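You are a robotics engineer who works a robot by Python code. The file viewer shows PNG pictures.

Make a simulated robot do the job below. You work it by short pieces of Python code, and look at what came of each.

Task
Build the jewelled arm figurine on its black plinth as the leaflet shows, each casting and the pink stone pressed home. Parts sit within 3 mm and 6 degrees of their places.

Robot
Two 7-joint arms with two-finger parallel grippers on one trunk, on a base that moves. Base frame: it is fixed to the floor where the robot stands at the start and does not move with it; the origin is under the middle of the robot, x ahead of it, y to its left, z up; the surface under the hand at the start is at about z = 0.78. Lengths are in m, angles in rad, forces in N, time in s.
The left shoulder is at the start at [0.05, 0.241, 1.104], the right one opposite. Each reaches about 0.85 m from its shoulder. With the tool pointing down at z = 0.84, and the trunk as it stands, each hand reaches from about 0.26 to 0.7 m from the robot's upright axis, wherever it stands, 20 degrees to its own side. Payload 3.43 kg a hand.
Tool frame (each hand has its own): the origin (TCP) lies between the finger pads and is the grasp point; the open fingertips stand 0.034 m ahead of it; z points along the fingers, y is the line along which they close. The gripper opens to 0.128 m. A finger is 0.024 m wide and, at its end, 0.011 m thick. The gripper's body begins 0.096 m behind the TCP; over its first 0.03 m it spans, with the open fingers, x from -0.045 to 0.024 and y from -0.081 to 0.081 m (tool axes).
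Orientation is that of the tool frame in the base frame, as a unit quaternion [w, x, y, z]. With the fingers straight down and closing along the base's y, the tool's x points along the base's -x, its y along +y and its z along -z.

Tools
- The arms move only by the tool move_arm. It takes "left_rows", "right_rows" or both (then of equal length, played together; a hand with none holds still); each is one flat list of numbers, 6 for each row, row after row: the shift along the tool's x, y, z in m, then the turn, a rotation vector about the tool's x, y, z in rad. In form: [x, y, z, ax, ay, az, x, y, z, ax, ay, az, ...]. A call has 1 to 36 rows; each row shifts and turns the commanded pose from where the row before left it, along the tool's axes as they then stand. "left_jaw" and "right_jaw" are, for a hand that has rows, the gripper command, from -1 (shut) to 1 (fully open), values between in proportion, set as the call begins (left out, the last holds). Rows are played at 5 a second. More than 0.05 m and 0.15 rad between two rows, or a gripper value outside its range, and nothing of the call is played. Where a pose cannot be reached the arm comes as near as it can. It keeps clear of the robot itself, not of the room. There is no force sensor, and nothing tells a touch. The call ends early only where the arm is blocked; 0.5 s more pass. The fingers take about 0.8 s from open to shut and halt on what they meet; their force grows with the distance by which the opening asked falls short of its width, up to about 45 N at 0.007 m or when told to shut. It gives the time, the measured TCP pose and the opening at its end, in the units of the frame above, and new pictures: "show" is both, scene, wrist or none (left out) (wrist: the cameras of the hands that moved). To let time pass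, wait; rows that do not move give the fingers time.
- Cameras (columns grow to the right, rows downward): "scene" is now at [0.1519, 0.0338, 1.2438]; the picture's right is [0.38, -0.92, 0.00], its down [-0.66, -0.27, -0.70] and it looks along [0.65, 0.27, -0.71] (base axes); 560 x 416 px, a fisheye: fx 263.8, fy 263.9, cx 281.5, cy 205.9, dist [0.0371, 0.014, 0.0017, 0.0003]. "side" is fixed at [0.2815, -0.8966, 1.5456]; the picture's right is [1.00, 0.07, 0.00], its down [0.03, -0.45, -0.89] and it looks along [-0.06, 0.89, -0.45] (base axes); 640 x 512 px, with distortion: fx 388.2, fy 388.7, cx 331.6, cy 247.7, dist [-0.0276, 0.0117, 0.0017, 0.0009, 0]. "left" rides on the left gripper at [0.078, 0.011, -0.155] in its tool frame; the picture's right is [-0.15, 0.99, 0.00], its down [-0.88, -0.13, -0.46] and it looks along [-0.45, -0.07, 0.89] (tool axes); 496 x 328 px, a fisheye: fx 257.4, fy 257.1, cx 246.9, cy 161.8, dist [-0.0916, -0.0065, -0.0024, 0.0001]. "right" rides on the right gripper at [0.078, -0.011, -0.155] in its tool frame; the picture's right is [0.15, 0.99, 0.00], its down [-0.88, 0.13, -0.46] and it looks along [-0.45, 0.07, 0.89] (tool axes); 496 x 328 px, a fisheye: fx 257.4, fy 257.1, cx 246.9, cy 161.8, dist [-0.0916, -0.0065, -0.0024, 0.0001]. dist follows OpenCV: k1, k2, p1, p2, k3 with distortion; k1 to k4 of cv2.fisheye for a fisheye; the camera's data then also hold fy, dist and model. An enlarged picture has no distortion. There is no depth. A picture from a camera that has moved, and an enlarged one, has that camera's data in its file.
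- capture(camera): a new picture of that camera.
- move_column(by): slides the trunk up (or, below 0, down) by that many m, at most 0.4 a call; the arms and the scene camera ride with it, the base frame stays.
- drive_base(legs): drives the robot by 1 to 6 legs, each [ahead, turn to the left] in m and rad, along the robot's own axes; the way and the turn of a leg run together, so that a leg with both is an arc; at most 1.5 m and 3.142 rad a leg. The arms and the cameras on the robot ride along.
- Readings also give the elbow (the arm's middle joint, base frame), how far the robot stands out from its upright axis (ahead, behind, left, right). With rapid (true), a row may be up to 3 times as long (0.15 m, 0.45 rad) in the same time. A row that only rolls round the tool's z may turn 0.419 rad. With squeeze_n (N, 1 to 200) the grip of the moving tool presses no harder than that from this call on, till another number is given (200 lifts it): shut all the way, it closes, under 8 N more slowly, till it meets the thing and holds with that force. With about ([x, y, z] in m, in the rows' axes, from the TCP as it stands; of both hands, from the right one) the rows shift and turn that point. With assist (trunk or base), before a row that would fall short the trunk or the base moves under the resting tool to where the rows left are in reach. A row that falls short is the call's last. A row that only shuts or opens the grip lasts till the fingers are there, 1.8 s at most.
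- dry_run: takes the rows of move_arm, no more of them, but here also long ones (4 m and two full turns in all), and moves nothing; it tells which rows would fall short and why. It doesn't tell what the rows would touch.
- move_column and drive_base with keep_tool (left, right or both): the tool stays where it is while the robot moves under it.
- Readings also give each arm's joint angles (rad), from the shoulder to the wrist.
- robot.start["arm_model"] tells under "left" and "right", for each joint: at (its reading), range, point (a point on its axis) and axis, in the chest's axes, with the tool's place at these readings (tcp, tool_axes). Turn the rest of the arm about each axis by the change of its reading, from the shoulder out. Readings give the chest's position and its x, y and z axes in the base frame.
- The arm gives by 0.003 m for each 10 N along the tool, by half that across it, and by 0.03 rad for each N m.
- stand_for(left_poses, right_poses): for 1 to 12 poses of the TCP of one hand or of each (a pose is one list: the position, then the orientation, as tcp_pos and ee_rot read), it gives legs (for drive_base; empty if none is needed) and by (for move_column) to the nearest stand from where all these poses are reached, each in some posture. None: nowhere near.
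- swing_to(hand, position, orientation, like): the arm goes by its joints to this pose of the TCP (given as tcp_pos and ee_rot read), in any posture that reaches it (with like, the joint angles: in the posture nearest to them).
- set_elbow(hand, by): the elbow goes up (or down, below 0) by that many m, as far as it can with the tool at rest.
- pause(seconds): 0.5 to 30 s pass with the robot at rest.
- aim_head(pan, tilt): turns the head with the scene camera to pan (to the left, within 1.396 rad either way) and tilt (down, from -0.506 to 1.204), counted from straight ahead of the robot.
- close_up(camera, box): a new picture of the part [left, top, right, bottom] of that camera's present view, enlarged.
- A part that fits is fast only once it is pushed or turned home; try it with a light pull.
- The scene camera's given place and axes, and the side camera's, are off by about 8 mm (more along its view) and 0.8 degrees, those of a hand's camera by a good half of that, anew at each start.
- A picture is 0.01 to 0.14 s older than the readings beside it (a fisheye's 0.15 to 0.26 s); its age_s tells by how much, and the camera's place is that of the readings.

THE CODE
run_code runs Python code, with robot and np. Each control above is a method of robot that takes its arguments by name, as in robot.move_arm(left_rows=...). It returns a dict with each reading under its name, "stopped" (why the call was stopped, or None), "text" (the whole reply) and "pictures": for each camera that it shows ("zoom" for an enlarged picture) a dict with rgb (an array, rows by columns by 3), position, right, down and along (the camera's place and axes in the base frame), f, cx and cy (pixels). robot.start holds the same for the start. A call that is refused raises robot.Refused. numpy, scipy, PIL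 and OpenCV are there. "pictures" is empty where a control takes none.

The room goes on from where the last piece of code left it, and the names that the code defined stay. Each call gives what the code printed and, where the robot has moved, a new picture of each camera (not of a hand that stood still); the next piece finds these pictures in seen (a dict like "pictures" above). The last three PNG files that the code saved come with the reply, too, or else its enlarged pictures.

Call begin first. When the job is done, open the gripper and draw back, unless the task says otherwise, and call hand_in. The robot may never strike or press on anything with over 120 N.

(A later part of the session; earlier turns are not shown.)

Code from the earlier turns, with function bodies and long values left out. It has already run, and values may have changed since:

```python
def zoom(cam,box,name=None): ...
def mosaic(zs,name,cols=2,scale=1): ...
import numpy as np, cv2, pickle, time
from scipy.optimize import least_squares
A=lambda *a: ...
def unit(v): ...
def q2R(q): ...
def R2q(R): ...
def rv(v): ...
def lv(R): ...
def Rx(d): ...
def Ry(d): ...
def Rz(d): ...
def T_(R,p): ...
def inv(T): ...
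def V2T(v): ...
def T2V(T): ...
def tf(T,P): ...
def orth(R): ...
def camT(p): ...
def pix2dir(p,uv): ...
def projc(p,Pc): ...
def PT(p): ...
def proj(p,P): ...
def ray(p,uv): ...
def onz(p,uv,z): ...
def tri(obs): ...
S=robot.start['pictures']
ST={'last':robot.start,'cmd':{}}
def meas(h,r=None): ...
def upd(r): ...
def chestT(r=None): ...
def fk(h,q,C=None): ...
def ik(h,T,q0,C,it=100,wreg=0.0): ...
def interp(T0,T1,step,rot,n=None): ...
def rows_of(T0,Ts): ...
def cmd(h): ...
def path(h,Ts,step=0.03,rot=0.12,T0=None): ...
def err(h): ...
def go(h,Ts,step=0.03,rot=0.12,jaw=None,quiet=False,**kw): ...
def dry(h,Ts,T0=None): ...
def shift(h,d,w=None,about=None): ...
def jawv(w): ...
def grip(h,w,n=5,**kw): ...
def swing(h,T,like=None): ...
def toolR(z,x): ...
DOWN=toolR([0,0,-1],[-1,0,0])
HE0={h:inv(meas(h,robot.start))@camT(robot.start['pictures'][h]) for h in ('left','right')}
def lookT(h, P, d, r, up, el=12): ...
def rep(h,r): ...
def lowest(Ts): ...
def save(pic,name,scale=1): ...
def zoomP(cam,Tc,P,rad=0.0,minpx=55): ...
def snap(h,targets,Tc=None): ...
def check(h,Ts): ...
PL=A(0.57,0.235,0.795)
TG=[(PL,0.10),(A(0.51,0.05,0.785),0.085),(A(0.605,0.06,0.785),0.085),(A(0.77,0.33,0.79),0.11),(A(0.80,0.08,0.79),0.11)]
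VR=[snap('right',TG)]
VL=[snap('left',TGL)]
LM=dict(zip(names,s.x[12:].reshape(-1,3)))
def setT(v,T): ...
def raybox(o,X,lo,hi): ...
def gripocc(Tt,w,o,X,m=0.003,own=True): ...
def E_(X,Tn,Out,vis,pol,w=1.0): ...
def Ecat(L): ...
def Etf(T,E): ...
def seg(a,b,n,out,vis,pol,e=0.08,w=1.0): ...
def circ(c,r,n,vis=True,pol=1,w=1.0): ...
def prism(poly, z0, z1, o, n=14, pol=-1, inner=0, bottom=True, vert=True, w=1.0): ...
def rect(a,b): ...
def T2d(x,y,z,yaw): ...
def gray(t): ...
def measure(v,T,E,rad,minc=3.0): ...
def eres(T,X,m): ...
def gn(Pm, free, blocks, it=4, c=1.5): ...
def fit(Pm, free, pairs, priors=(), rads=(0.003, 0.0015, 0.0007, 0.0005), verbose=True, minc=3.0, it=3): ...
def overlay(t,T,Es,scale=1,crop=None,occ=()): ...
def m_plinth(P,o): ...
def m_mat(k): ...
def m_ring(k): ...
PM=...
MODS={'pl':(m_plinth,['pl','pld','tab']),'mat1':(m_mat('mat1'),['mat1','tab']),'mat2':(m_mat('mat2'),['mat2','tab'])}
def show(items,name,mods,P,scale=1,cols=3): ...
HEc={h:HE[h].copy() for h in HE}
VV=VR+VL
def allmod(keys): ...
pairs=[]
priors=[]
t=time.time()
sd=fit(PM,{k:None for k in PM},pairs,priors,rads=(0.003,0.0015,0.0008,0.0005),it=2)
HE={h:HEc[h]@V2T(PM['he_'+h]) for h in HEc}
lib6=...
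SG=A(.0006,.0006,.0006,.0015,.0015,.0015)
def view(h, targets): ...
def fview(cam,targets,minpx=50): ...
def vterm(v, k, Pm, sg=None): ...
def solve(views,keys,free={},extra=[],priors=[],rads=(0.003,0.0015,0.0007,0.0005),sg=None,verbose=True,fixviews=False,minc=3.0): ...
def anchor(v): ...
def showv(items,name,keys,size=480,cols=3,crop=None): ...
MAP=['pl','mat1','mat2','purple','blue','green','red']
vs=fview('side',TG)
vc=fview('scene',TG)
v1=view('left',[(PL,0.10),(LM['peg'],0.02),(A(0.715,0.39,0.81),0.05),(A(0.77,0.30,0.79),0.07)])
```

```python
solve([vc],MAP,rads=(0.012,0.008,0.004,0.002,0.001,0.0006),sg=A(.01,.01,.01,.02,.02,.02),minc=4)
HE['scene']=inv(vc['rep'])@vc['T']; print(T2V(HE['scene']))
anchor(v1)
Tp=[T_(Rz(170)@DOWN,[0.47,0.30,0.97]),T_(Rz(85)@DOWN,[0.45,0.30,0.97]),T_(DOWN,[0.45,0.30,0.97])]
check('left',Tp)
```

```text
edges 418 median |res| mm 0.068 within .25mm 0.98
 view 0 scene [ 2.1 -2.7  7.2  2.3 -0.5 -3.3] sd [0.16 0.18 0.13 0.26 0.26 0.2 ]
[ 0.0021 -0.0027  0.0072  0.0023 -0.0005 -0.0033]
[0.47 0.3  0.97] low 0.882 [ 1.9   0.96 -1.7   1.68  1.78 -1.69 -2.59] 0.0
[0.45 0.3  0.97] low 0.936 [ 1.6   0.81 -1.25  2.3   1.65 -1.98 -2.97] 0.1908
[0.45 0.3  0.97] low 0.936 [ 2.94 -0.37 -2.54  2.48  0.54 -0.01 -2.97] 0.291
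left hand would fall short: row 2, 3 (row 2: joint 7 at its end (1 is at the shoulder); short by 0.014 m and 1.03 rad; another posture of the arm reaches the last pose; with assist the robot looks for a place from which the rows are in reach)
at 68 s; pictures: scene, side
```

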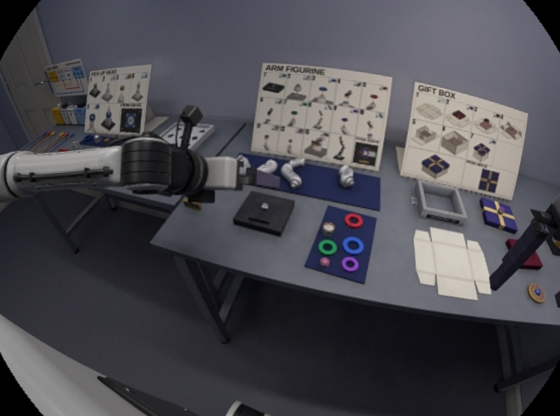

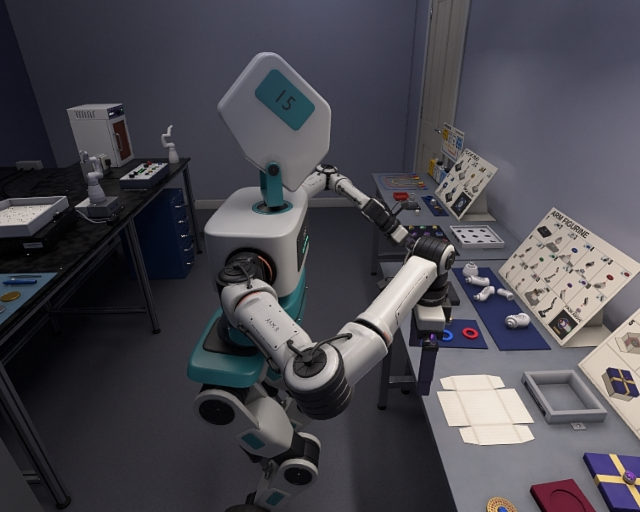

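```python
Tp=[T_(Rz(-170)@DOWN,[0.47,0.30,0.97]),T_(Rz(-85)@DOWN,[0.45,0.30,0.97]),T_(DOWN,[0.45,0.30,0.97])]
check('left',Tp)
go('left',Tp)
def drive(legs):
    r=upd(robot.drive_base(legs=legs)); ST['cmd']={}; print(r['robot x, y, heading'],r['left_tcp_pos'],r['right_tcp_pos'],r['chest position']); return r
r=drive([[0.17,0]]); print(r['text'])
```

```text
[0.47 0.3  0.97] low 0.881 [ 1.89  0.96 -1.68  1.68  1.77 -1.7  -2.24] 0.0
[0.45 0.3  0.97] low 0.936 [ 1.96  1.   -1.75  1.77  1.8  -1.68 -0.72] 0.0
[0.45 0.3  0.97] low 0.936 [ 2.02  0.99 -1.83  1.77  1.83 -1.64  0.75] 0.0
every row is in reach
left at [0.4495 0.2993 0.9687] err [-0.5  -0.7  -1.3   0.    0.    0.34] w 0.1279
[0.168, -0.0023, -0.001] [0.618, 0.2999, 0.9695] [0.589, -0.2703, 0.9765] [0.1685, 0.0004, 1.1036]
t: 77.0
left_tcp_pos: [0.618, 0.2999, 0.9695]
left_ee_rot: [-0.001, 0.0, 1.0, -0.001]
left_width: 0.1279
left_joint angles: [2.033, 0.993, -1.848, 1.773, 1.838, -1.634, 0.754]
left_elbow: [0.3888, 0.4892, 1.1813]
right_tcp_pos: [0.589, -0.2703, 0.9765]
right_ee_rot: [0.0, -0.005, 1.0, 0.0]
right_width: 0.1278
right_joint angles: [1.621, 0.984, -1.278, 1.901, -1.433, 1.878, -2.21]
right_elbow: [0.4077, -0.4877, 1.1188]
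trunk travel left (down, up): [-0.275, 0.126]
robot x, y, heading: [0.168, -0.0023, -0.001]
stands out: [0.498, 0.28, 0.558, 0.557]
chest position: [0.1685, 0.0004, 1.1036]
chest axes: [[1.0, 0.0, 0.0002], [0.0, 1.0, 0.0], [-0.0002, 0.0, 1.0]]
head pan, tilt: [0.391, 0.752]
at 77 s; pictures: scene, right, left, side
```

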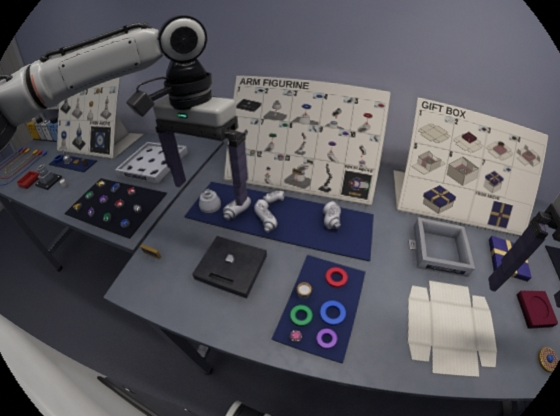

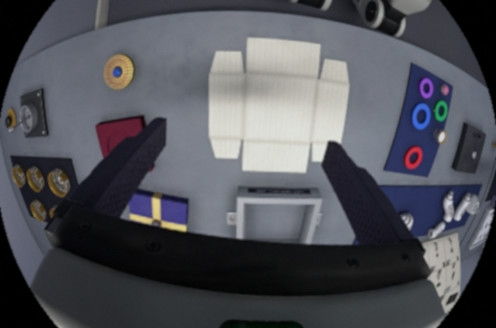

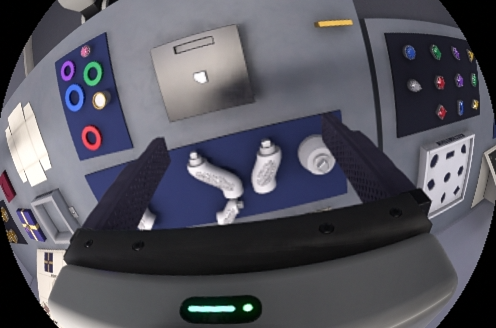

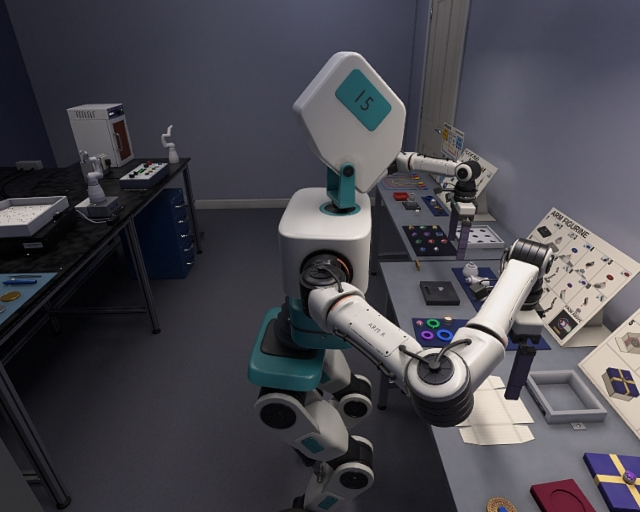

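```python
C2=A(0.715,0.39,0.81);C6=A(0.745,0.315,0.80);C8=A(0.745,0.24,0.80);C10=A(0.81,0.245,0.797);C4=A(0.785,0.095,0.805)
specs=[((0.76,0.31,0.8),(0.15,-0.45,-1),0.31,(0,-1,0),12),((0.75,0.31,0.8),(0.75,0.1,-1),0.32,(-1,0,0),8),((0.76,0.29,0.8),(0.25,0.45,-1),0.30,(0,1,0),14),((0.76,0.29,0.8),(0.1,0.0,-1),0.27,(1,0,0),20),((0.75,0.28,0.8),(1,0,-0.8),0.28,(1,0,0),20),((0.78,0.14,0.8),(1,-0.2,-0.9),0.28,(1,0,0),20),((0.785,0.13,0.8),(0.15,-0.2,-1),0.27,(1,0,0),20)]
Ts=[lookT('left',P,d,r,u,el=e) for P,d,r,u,e in specs]
check('left',Ts)
```

```text
[0.7435 0.3984 0.9124] low 0.875 [ 1.65  0.9  -1.83  0.72  2.45 -1.51  1.42] 0.0
[0.6798 0.2965 0.9313] low 0.868 [ 2.04  0.95 -2.    1.87  1.51 -1.33  1.02] 0.0
[0.7344 0.2004 0.9007] low 0.843 [ 1.88  0.18 -2.13  1.33  1.5  -1.64 -0.28] 0.0
[0.6918 0.2904 0.8999] low 0.846 [ 2.03  0.9  -2.11  1.74  1.66 -1.2  -2.21] 0.0
[0.623  0.2804 0.8274] low 0.79 [ 1.62  1.24 -2.33  2.4  -0.15 -1.11 -1.13] 0.0
[0.6553 0.1482 0.8352] low 0.782 [ 1.56  0.8  -2.11  2.3   0.13 -1.24 -0.9 ] 0.0
[0.7122 0.1493 0.8947] low 0.791 [ 1.94  0.66 -2.03  1.7   1.71 -1.   -1.98] 0.0
every row is in reach
at 77 s; pictures: scene, side
```

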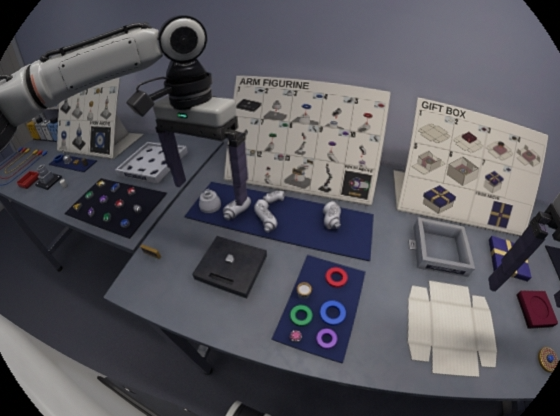

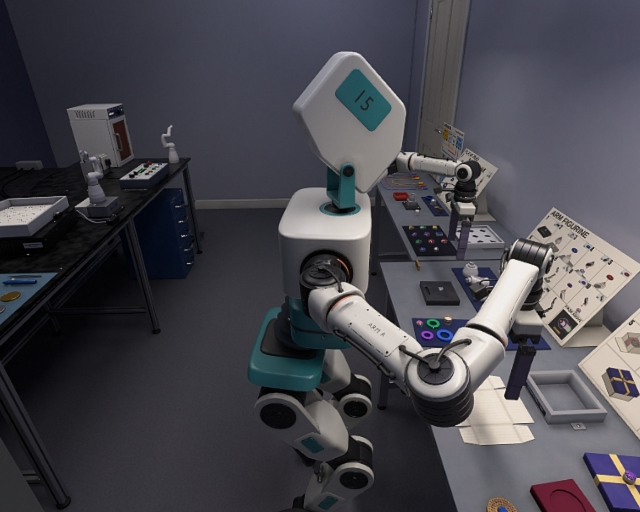

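```python
specs=[((0.76,0.31,0.8),(0.15,-0.45,-1),0.31,(0,-1,0),12),((0.75,0.31,0.8),(0.75,0.1,-1),0.32,(-1,0,0),8),((0.76,0.29,0.8),(0.25,0.45,-1),0.32,(0,1,0),12),((0.76,0.29,0.8),(0.1,0.0,-1),0.285,(1,0,0),18),((0.75,0.28,0.8),(1,0,-0.9),0.30,(1,0,0),2),((0.78,0.14,0.8),(1,-0.2,-0.9),0.31,(1,0,0),2),((0.785,0.13,0.8),(0.15,-0.2,-1),0.285,(1,0,0),16)]
Ts=[lookT('left',P,d,r,u,el=e) for P,d,r,u,e in specs]
check('left',Ts)
assert lowest(path('left',Ts))>0.85
CT=[(C2,0.05),(C6,0.055),(C8,0.06),(C10,0.045),(C4,0.055),(PL,0.10),(A(0.76,0.30,0.785),0.17),(A(0.7,0.07,0.785),0.15)]
VC=[]
for T in Ts:
    go('left',T); v=view('left',CT); VC.append(v)
solve(VC,MAP)
print([len(v['tiles']) for v in VC])
mosaic([VC[3]['tiles'][i] for i in range(4)]+[VC[6]['tiles'][4],VC[5]['tiles'][4]],'a.png',cols=3)
mosaic([VC[4]['tiles'][i] for i in range(3)]+[VC[2]['tiles'][i] for i in (1,2,3)],'b.png',cols=3)
```

```text
[0.7435 0.3984 0.9124] low 0.875 [ 1.65  0.9  -1.83  0.72  2.45 -1.51  1.42] 0.0
[0.6798 0.2965 0.9313] low 0.868 [ 2.04  0.95 -2.    1.87  1.51 -1.33  1.02] 0.0
[0.7297 0.1984 0.9196] low 0.859 [ 1.91  0.17 -2.13  1.33  1.51 -1.69 -0.29] 0.0
[0.6962 0.2904 0.9135] low 0.864 [ 2.05  0.91 -2.1   1.75  1.65 -1.2  -2.21] 0.0
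[0.6531 0.2804 0.8812] low 0.85 [ 1.59  1.23 -2.3   2.38 -0.4  -1.19 -1.03] 0.0
[0.6767 0.1597 0.8869] low 0.84 [ 1.49  0.8  -2.1   2.31 -0.19 -1.44 -0.84] 0.0
[0.722  0.1519 0.9074] low 0.84 [ 1.92  0.69 -1.97  1.73  1.62 -1.01 -1.93] 0.0
every row is in reach
Traceback (most recent call last):
  File "code25", line 5, in <module>
    assert lowest(path('left',Ts))>0.85
           ^^^^^^^^^^^^^^^^^^^^^^^^^^^^
AssertionError
at 77 s; pictures: scene, side
```

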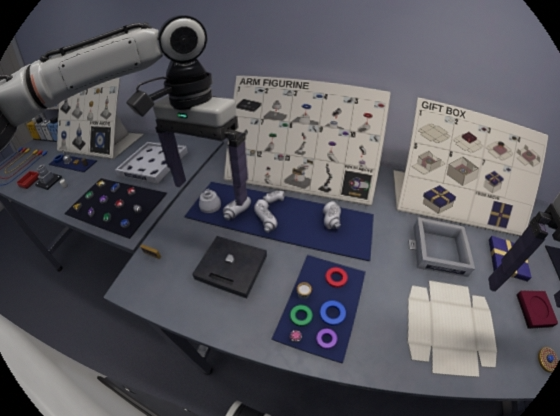

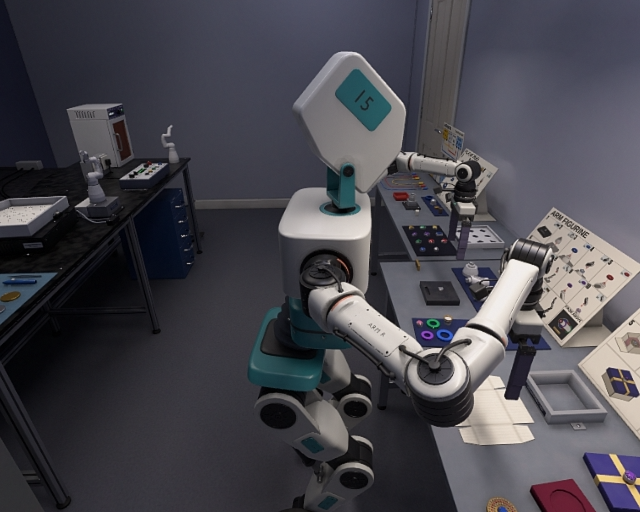

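```python
Ts[4][2,3]+=0.015; Ts[5][2,3]+=0.02
print(lowest(path('left',Ts))); assert lowest(path('left',Ts))>0.85
CT=[(C2,0.05),(C6,0.055),(C8,0.06),(C10,0.045),(C4,0.055),(PL,0.10),(A(0.76,0.30,0.785),0.17),(A(0.7,0.07,0.785),0.15)]
VC=[]
for T in Ts:
    go('left',T); v=view('left',CT); VC.append(v)
solve(VC,MAP)
print([len(v['tiles']) for v in VC])
mosaic([VC[3]['tiles'][i] for i in range(4)]+[VC[6]['tiles'][4],VC[5]['tiles'][4]],'a.png',cols=3)
mosaic([VC[4]['tiles'][i] for i in range(3)]+[VC[2]['tiles'][i] for i in (1,2,3)],'b.png',cols=3)
```

```text
0.8525132804432713
left at [0.7429 0.3975 0.9117] err [-0.63 -0.94 -0.73  0.02  0.08 -0.07] w 0.1279
left at [0.6806 0.2963 0.9308] err [ 0.83 -0.18 -0.48  0.14 -0.27 -0.12] w 0.1279
left at [0.7283 0.1987 0.9197] err [-1.39  0.33  0.06  0.12  0.16  0.  ] w 0.1279
left at [0.6973 0.2908 0.9133] err [ 1.12  0.41 -0.23  0.09 -0.19 -0.18] w 0.1279
left at [0.6534 0.2802 0.8957] err [ 0.34 -0.19 -0.47  0.11 -0.06 -0.13] w 0.1279
left at [0.6784 0.1582 0.9066] err [ 1.71 -1.51 -0.29  0.09 -0.    0.09] w 0.1279
left at [0.722  0.1502 0.907 ] err [ 0.01 -1.68 -0.39  0.24  0.19 -0.05] w 0.1279
edges 1338 median |res| mm 0.064 within .25mm 0.86
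 view 0 left vs reading [ 0.1  0.1 -2.1  0.1 -2.5  0.6] sd [0.13 0.09 0.11 0.3  0.34 0.23]
 view 1 left vs reading [ -1.8   1.4   1.2   2.6  10.4 -15.7] sd [0.08 0.08 0.06 0.32 0.37 0.24]
 view 2 left vs reading [-0.3  1.7 -1.   1.9 -1.6  0.6] sd [0.18 0.16 0.13 0.82 0.61 0.56]
 view 3 left vs reading [ 0.  -0.9 -0.2  1.6 -0.9 -2.1] sd [0.16 0.21 0.1  0.69 1.   0.32]
 view 4 left vs reading [-0.4 -0.8  0.9  2.4 -0.2  0.9] sd [0.23 0.37 0.25 1.12 1.28 0.54]
 view 5 left vs reading [ 1.4 -1.1  0.2 -0.  -2.6  3.1] sd [0.14 0.32 0.24 1.12 0.76 0.47]
 view 6 left vs reading [ 1.5  1.  -0.1 -1.6  5.  -1.1] sd [0.13 0.21 0.11 0.68 0.82 0.38]
[8, 8, 8, 8, 8, 8, 8]
at 96 s; pictures: scene, left, side, a.png, b.png
```

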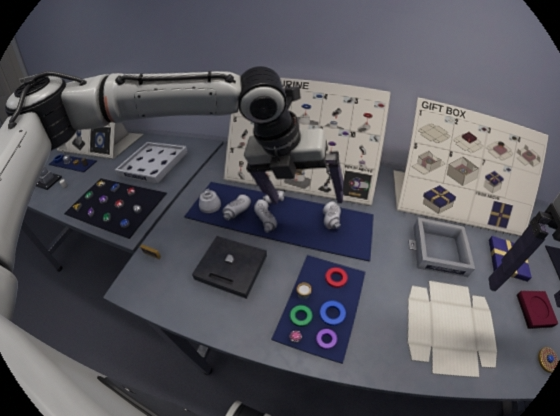

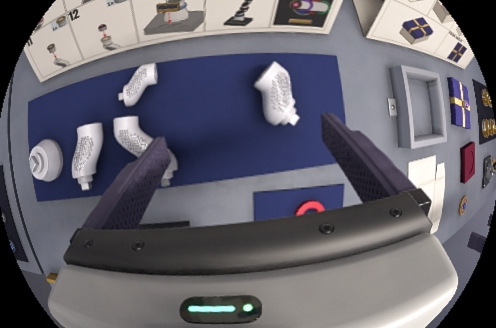

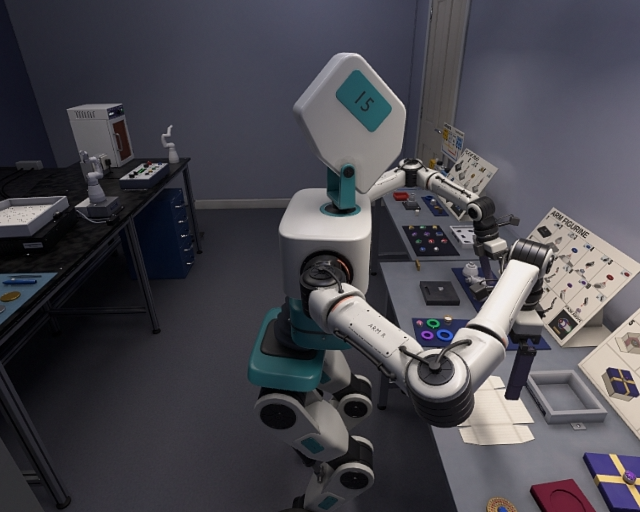

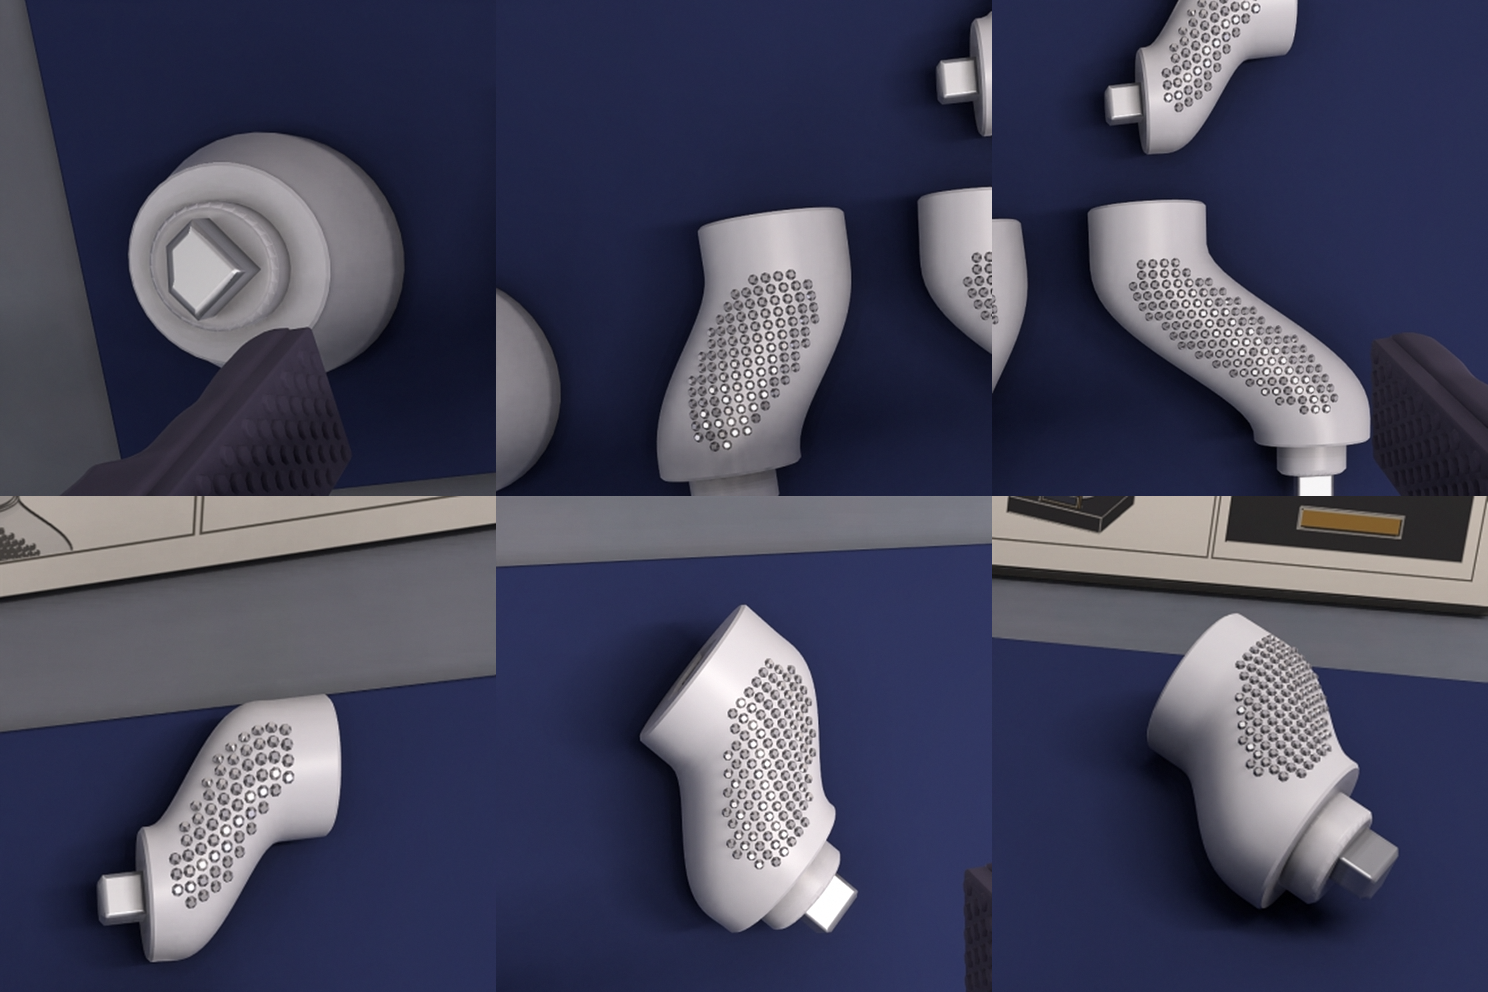

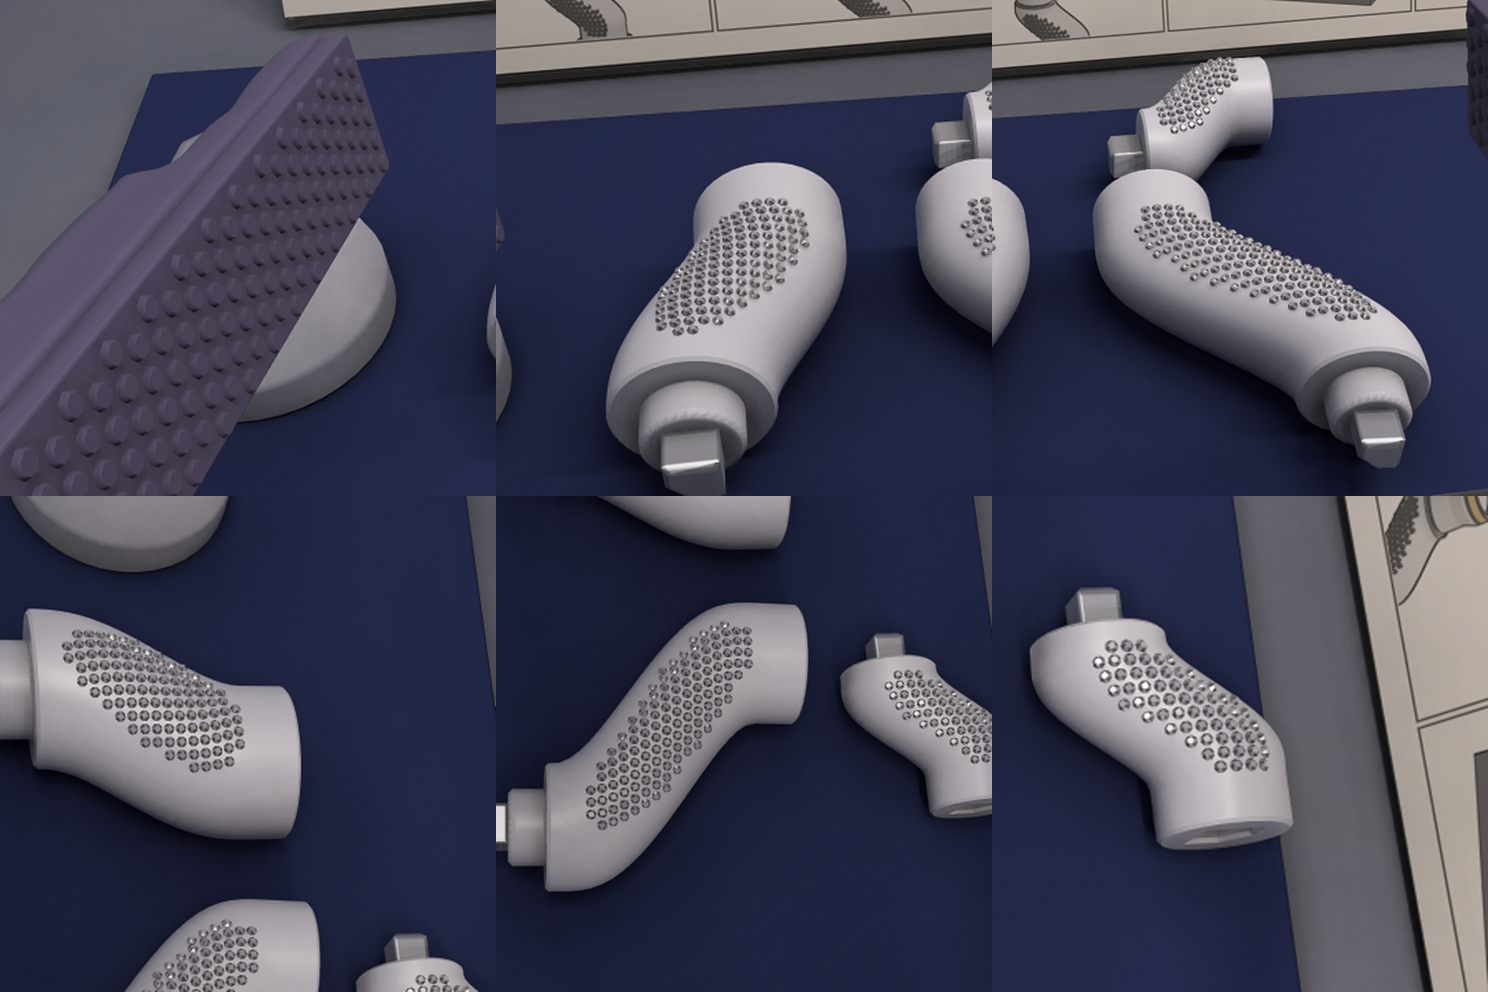

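```python
lib7 = r'''
from scipy.interpolate import CubicSpline
NK=10; _cs=CubicSpline(np.linspace(0,1,NK),np.eye(NK),bc_type='natural')
_u=np.linspace(0.03,0.97,30); _B=_cs(_u); _dB=_cs(_u,1); _ug=np.linspace(0,1,60); _Bg=_cs(_ug)
REF={}; HOLD={}
def pose(k,P=None): return REF[k]@V2T((P or PM)[k+'_p'])
def setpose(k,T): REF[k]=T.copy(); PM[k+'_p']=np.zeros(6)
def pegpoly(s,c): a=s/2; return A([[-a,-a],[a,-a],[a,a-c],[a-c,a],[-a,a]])
def m_peg(x0,z0,s,c,hp,b,o,crease=0.4,n=5):
    p0=pegpoly(s,c)+[x0,0]; p1=pegpoly(s-2*b,c-0.586*b)+[x0,0]; z1=z0+hp-b; z2=z0+hp; L=[]
    t=unit(np.roll(p0,-1,0)-p0); N=np.c_[t[:,1],-t[:,0],np.zeros(5)]; Nb=unit(N+[0,0,1])
    V=np.c_[p0,np.full(5,z1)]; fw=((o-V)*N).sum(1)>0; fb=((o-V)*Nb).sum(1)>0; ft=o[2]>z2
    for i in range(5):
        j=(i+1)%5
        L.append(seg([*p0[i],z0],[*p0[i],z1],n,N[i]+N[i-1],fw[i]|fw[i-1],0,e=.2,w=1 if fw[i]!=fw[i-1] else crease))
        L.append(seg(V[i],V[j],n,N[i]+Nb[i],(fw[i]!=fb[i]) or (fw[i] and crease>0.6),0,e=.2,w=1 if fw[i]!=fb[i] else crease))
        L.append(seg([*p1[i],z2],[*p1[j],z2],n,Nb[i]+[0,0,1],(fb[i]!=ft) or (ft and crease>0.6),0,e=.2,w=1 if fb[i]!=ft else crease))
        L.append(seg([*p0[i],z0],[*p0[j],z0],n,N[i],fw[i] and o[2]>z0+0.03,0,e=.2,w=0.7))
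    return Ecat(L)
def silh(z,x,r,dx,dr,o,pol=0,w=1.0):
    a=o[0]-x-dx*(o[2]-z); b=o[1]+0*a; c=r+dr*(o[2]-z); R=np.hypot(a,b); ok=np.abs(c)<0.9*R; ph=np.arctan2(b,a); d=np.arccos(np.clip(c/R,-1,1)); L=[]
    for th in(ph+d,ph-d):
        cs,sn=np.cos(th),np.sin(th); X=np.c_[x+r*cs,r*sn,z]; N=unit(np.c_[cs,sn,-(dx*cs+dr)]); L.append(E_(X,unit(np.cross(N,o-X)),N,ok,pol,w))
    return Ecat(L)
def rim(x,z,r,n1,n2,o,n=40,pol=0,crease=0.0,w=1.0):
    # circle between faces with (radial, axial) normals n1, n2
    E=circ([x,0,z],r,n); u=E[2]; N1=u*n1[0]+[0,0,n1[1]]; N2=u*n2[0]+[0,0,n2[1]]; d=unit(o-E[0]); f1=(d*N1).sum(1); f2=(d*N2).sum(1)
    s=(f1>0)!=(f2>0); cr=(f1>0.1)&(f2>0.1)&(crease>0)
    return E_(E[0],E[1],unit(N1+N2),s|cr,np.where(s,pol,0),np.where(s,w,crease+1e-9))
def selfocc(E,o,zg,xg,rg,m=0.00025):
    X=E[0]; d=unit(o-X); s=np.r_[np.arange(0.0008,0.01,0.0008),np.arange(0.01,0.11,0.002)]; Q=X[:,None]+d[:,None]*s[None,:,None]
    z=Q[...,2]; ins=(z>zg[0]+m)&(z<zg[-1]-m)&(np.hypot(Q[...,0]-np.interp(z,zg,xg),Q[...,1])<np.minimum(np.interp(z-m,zg,rg),np.interp(z+m,zg,rg))-m)
    E[3]=E[3]&~ins.any(1); return E
def cast_local(k,P,o,pol=0,occl=True):
    h,hc,rc,s,c,hp,b,ch,cc=P[k+'_s']; xk=P[k+'_x']; rk=P[k+'_r']; dx=xk[-1]; r0=rk[0]; r1=rk[-1]
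    L=[silh(_u*h,_B@xk,_B@rk,_dB@xk/h,_dB@rk/h,o,pol)]; q=.707
    L+=[rim(0,0,r0-ch,(0,-1),(q,-q),o,pol=pol),rim(0,ch,r0,(q,-q),(1,0),o,pol=pol,crease=.3),rim(dx,h-ch,r1,(1,0),(q,q),o,pol=pol,crease=.3),rim(dx,h,r1-ch,(q,q),(0,1),o,pol=pol)]
    if k!='c10':
        z=h+np.linspace(.2,.7,4)*hc; e=np.ones(4); L+=[silh(z,dx*e,rc*e,0*e,0*e,o),rim(dx,h+hc-cc,rc,(1,0),(q,q),o,n=32),rim(dx,h+hc,rc-cc,(q,q),(0,1),o,n=32)]
    L.append(m_peg(dx,h+hc,s,c,hp,b,o)); E=Ecat(L)
    if occl: selfocc(E,o,*cast_solid(k,P))
    return E
def cast_solid(k,P):
    h,hc,rc,s,c,hp,b,ch,cc=P[k+'_s']; xk=P[k+'_x']; rk=P[k+'_r']; dx=xk[-1]
    zg=np.r_[_ug*h,h+1e-6,h+hc+2e-6,h+hc+3e-6,h+hc+hp]; return zg,np.r_[_Bg@xk,dx,dx,dx,dx],np.r_[_Bg@rk,rc,rc,s/2,s/2]
FAST=[False]
def m_cast(k,local=None):
    def m(P,o):
        T=pose(k,P); return Etf(T,(local or cast_local)(k,P,tf(inv(T),o),POL[0],not FAST[0]))
    return m
POL=[0]
_gn0=gn
def gn(*a,**k):
    FAST[0]=True
    try: return _gn0(*a,**k)
    finally: FAST[0]=False
def solidocc(k,solid=None):
    def oc(o,X):
        Ti=inv(pose(k)); E=E_(tf(Ti,X),[0,0,1.],[0,0,1.],True,0); zg,xg,rg=(solid or cast_solid)(k,PM)
        return ~selfocc(E,tf(Ti,o),zg,xg,rg,m=0.0005)[3]
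    return oc
def base_local(k,P,o,pol=0,occl=True):
    h,hc,rc,s,c,hp,b,ch,cc=P[k+'_s']; r0,z0,r1=P[k+'_r']; q=.707; e=np.ones(10); u=np.linspace(.1,.9,10); sl=(r1-r0)/(h-ch-z0); nc=unit([1,-sl])
    L=[silh(z0+u*(h-ch-z0),0*e,r0+(r1-r0)*u,0*e,sl*e,o,pol),silh(np.linspace(.25,.8,3)*z0,0*e[:3],r0*e[:3],0*e[:3],0*e[:3],o,pol)]
    L+=[rim(0,0,r0-ch,(0,-1),(q,-q),o,n=60,pol=pol),rim(0,ch,r0,(q,-q),(1,0),o,n=60,pol=pol),rim(0,z0,r0,(1,0),nc,o,n=60,pol=pol),rim(0,h-ch,r1,nc,(q,q),o,pol=pol,crease=.3),rim(0,h,r1-ch,(q,q),(0,1),o,pol=pol)]
    z=h+np.linspace(.2,.7,4)*hc; e=np.ones(4); L+=[silh(z,0*e,rc*e,0*e,0*e,o),rim(0,h+hc-cc,rc,(1,0),(q,q),o,n=32),rim(0,h+hc,rc-cc,(q,q),(0,1),o,n=32)]
    L.append(m_peg(0,h+hc,s,c,hp,b,o)); E=Ecat(L)
    if occl: selfocc(E,o,*base_solid(k,P))
    return E
def base_solid(k,P):
    h,hc,rc,s,c,hp,b,ch,cc=P[k+'_s']; r0,z0,r1=P[k+'_r']; return A(0,z0,h,h+1e-6,h+hc,h+hc+1e-6,h+hc+hp),np.zeros(7),A(r0,r0,r1,rc,rc,s/2,s/2)
'''
open('lib7.py','w').write(lib7); exec(lib7)
def init_cast(k,t,b1,b2,top,rguess,rc,s,hc=0.008):
    z=0.7853+rguess; B=onz(t,[b1,b2],z); Tp=onz(t,top,z)[0]; c=B.mean(0); r0=np.linalg.norm(B[0]-B[1])/2
    e=unit(B[1]-B[0]); a=A(-e[1],e[0],0); a*=np.sign(a@(Tp-c)); y=A(0,0,-1); x=np.cross(y,a); setpose(k,T_(np.c_[x,y,a],c))
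    h=a@(Tp-c); dx=x@(Tp-c); u=np.linspace(0,1,NK); w=np.clip((u-0.17)/0.8,0,1)
    PM[k+'_x']=dx*(3*w*w-2*w**3); PM[k+'_r']=r0*(1-0.04*u)+0.001*np.sin(np.pi*u)**2; PM[k+'_s']=A(h,hc,rc,s,0.42*s,0.009,0.0012,0.0005,0.001)
    MODS[k]=(m_cast(k),[k+'_p',k+'_s',k+'_x',k+'_r']); print(k,c,'r0',r0,'h',h,'dx',dx,'axis',a)
init_cast('c6',VC[3]['tiles'][1],(202,230),(347,209),(234,468),0.018,0.0105,0.012)
init_cast('c8',VC[3]['tiles'][2],(96,210),(214,203),(320,441),0.016,0.009,0.010)
init_cast('c10',VC[3]['tiles'][3],(332,199),(336,339),(147,398),0.014,0.006,0.008,hc=0)
init_cast('c4',VC[6]['tiles'][4],(144,241),(248,109),(289,374),0.02,0.012,0.013)
tp=onz(VC[3]['tiles'][0],[(262,268),(205,218),(198,320)],0.835); print(tp)
print(tri([(VC[3]['tiles'][0],(229,270)),(v1['tiles'][2],(237,236))]))
showv([(VC[3],1),(VC[3],2),(VC[3],3),(VC[6],4),(VC[5],4),(VC[4],2)],'a.png',['c6','c8','c10','c4'])
```

```text
c6 [0.7531 0.3112 0.8033] r0 0.016935719095606074 h 0.05549110325822595 dx 0.01855180625215694 axis [-0.9913 -0.1314 -0.    ]
c8 [0.7587 0.262  0.8013] r0 0.015078622472028253 h 0.06237927118507704 dx -0.041698356542086555 axis [-0.9987 -0.0505 -0.    ]
c10 [0.8079 0.2265 0.7993] r0 0.012698636191552884 h 0.03795119360671118 dx -0.020771509812752584 axis [-0.0709  0.9975 -0.    ]
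c4 [0.806  0.1046 0.8053] r0 0.01976970154063161 h 0.046839358349323644 dx 0.020471763566957294 axis [-0.6321 -0.7749 -0.    ]
[[0.7145 0.3818 0.835 ]
 [0.7242 0.3921 0.835 ]
 [0.7044 0.3953 0.835 ]]
(array([0.7133, 0.3944, 0.8197]), array([0., 0.]))
at 96 s; pictures: a.png
```

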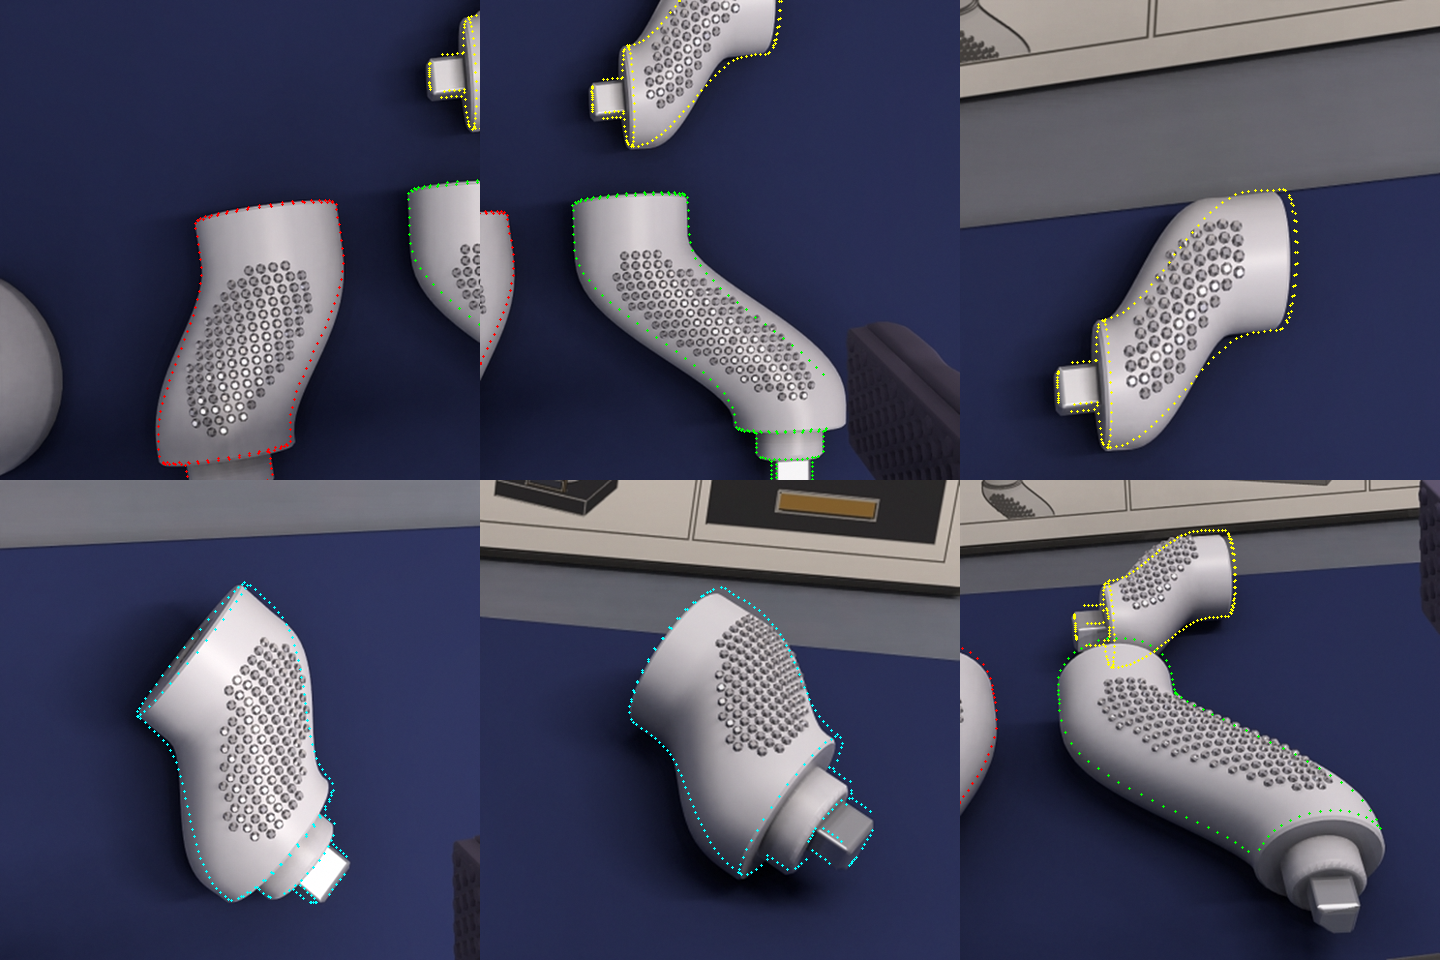

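```python
lib8 = r'''
_th=np.linspace(0,2*np.pi,73)
def silh2(z,x,a,b,dx,da,db,o,pol=0):
    def N_(th,e=lambda v:v):
        c,s=np.cos(th),np.sin(th); return c,s,c/e(a),s/e(b),-(e(dx)*c/e(a)+e(da)*c*c/e(a)+e(db)*s*s/e(b))
    c,s,n1,n2,n3=N_(_th[None],lambda v:v[:,None]); f=n1*(o[0]-x)[:,None]+n2*o[1]-1+n3*(o[2]-z)[:,None]; r=np.arange(len(z)); L=[]
    for sg in(1,-1):
        g=f*sg; cr=(g[:,:-1]>0)&(g[:,1:]<=0); j=cr.argmax(1); ok=cr.sum(1)==1; d=g[r,j]-g[r,j+1]; th=_th[j]+_th[1]*np.clip(g[r,j]/np.where(np.abs(d)<1e-12,1e-12,d),0,1)
        c,s,n1,n2,n3=N_(th); X=np.c_[x+a*c,b*s,z]; N=unit(np.c_[n1,n2,n3]); ok&=d>0.25*_th[1]*np.abs(f).max(1)
        L.append(E_(X,unit(np.cross(N,o-X)),N,ok,pol))
    return Ecat(L)
def cast_local(k,P,o,pol=0,occl=True):
    h,hc,rc,s,c,hp,b,ch,cc=P[k+'_s']; xk=P[k+'_x']; rk=P[k+'_r']; ak=rk+P[k+'_e']; dx=xk[-1]; r0=rk[0]; r1=rk[-1]
    L=[silh2(_u*h,_B@xk,_B@ak,_B@rk,_dB@xk/h,_dB@ak/h,_dB@rk/h,o,pol)]; q=.707
    L+=[rim(0,0,r0-ch,(0,-1),(q,-q),o,pol=pol),rim(0,ch,r0,(q,-q),(1,0),o,pol=pol,crease=.3),rim(dx,h-ch,r1,(1,0),(q,q),o,pol=pol,crease=.3),rim(dx,h,r1-ch,(q,q),(0,1),o,pol=pol)]
    if k!='c10':
        z=h+np.linspace(.2,.7,4)*hc; e=np.ones(4); L+=[silh(z,dx*e,rc*e,0*e,0*e,o),rim(dx,h+hc-cc,rc,(1,0),(q,q),o,n=32),rim(dx,h+hc,rc-cc,(q,q),(0,1),o,n=32)]
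    L.append(m_peg(dx,h+hc,s,c,hp,b,o)); E=Ecat(L)
    if occl: selfocc(E,o,*cast_solid(k,P))
    return E
def plT(P=None):
    P=P or PM; x,y,yaw=P['pl']; return T2d(x,y,P['pld'][2],yaw-np.pi/2)
def m_plpeg(P,o):
    x,y,s,c,hp,b=P['plpeg']; T=plT(P)@T_(np.eye(3),[x,y,0]); return Etf(T,m_peg(0,0,s,c,hp,b,tf(inv(T),o),crease=0.7))
'''
open('lib8.py','w').write(lib8); exec(lib8)
CK=['c4','c6','c8','c10']
for k in CK:
    u=np.linspace(0,1,NK); sl=_cs(u,1)@PM[k+'_x']/PM[k+'_s'][0]
    PM[k+'_e']=0.6*PM[k+'_r']*(np.sqrt(1+sl**2)-1); PM[k+'_e'][[0,-1]]=0
    MODS[k]=(m_cast(k),[k+'_p',k+'_s',k+'_x',k+'_r',k+'_e'])
setpose('c2',T2d(0.7133,0.3944,0.7853,np.radians(38))); PM['c2_s']=A(0.035,0.008,0.012,0.014,0.006,0.009,0.0012,0.0005,0.001); PM['c2_r']=A(0.029,0.009,0.021)
MODS['c2']=(m_cast('c2',base_local),['c2_p','c2_s','c2_r'])
d=tf(inv(plT()),LM['peg']); PM['plpeg']=A(d[0],d[1],0.016,0.007,0.009,0.0012); MODS['plpeg']=(m_plpeg,['pl','pld','plpeg']); print(d)
VCs=[VC[i] for i in(0,2,3,4,5,6)]+[v1]
def smooth(k):
    return [((lambda P,k=k:np.r_[np.diff(P[k+'_r'],3)/0.0006,np.diff(P[k+'_x'],3)/0.005,np.diff(P[k+'_e'],3)/0.003,P[k+'_r'][:2]@[1,-1]/0.0005]),[k+'_r',k+'_x',k+'_e'])]
def sprior(k):
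    s0=PM[k+'_s'].copy(); return [((lambda P:(P[k+'_s']-s0)/A(.002,.0007,.001,.001,.001,.0007,.0002,.0001,.0002)),[k+'_s'])]
t=time.time(); POL[0]=1
for k in CK:
    fr={k+'_p':None,k+'_s':[0,2,3] if k!='c10' else [0,3],k+'_x':range(1,NK),k+'_r':None,k+'_e':range(1,NK-1)}
    solve(VCs,[k],fr,priors=smooth(k)+sprior(k),rads=(0.003,0.002,0.0015,0.001,0.0006),fixviews=True,verbose=False)
solve(VCs+VL[6:8],['c2'],{'c2_p':[0,1,5],'c2_s':[0,1,2,3,4,5],'c2_r':None},priors=sprior('c2'),rads=(0.003,0.002,0.0015,0.001,0.0006),fixviews=True)
solve(VL+VR+[v1],['plpeg'],{'plpeg':None},rads=(0.0015,0.001,0.0006,0.0004),fixviews=True)
print(time.time()-t)
showv([(VC[3],1),(VC[3],2),(VC[3],3),(VC[6],4),(VC[5],4),(VC[4],2),(VC[3],0),(v1,2),(v1,1)],'a.png',['c6','c8','c10','c4','c2','plpeg'])
```

```text
[-0.0003  0.0057  0.0077]
edges 1004 median |res| mm 0.114 within .25mm 0.82
  c2_p [ 0.99 -0.48  0.    0.    0.   77.37] sd [0.01 0.01 4.62]
  c2_s [34.33  8.57 12.51 14.04  6.63  9.23  1.2   0.5   1.  ] sd [0.05 0.08 0.02 0.03 0.16 0.08]
  c2_r [27.91 10.63 20.93] sd [0.02 0.1  0.03]
edges 1285 median |res| mm 0.236 within .25mm 0.52
  plpeg [-0.01  5.96 15.39  6.73  8.55  0.06] sd [0.02 0.02 0.03 0.05 0.04 0.02]
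57.11824035644531
at 96 s; pictures: a.png
```

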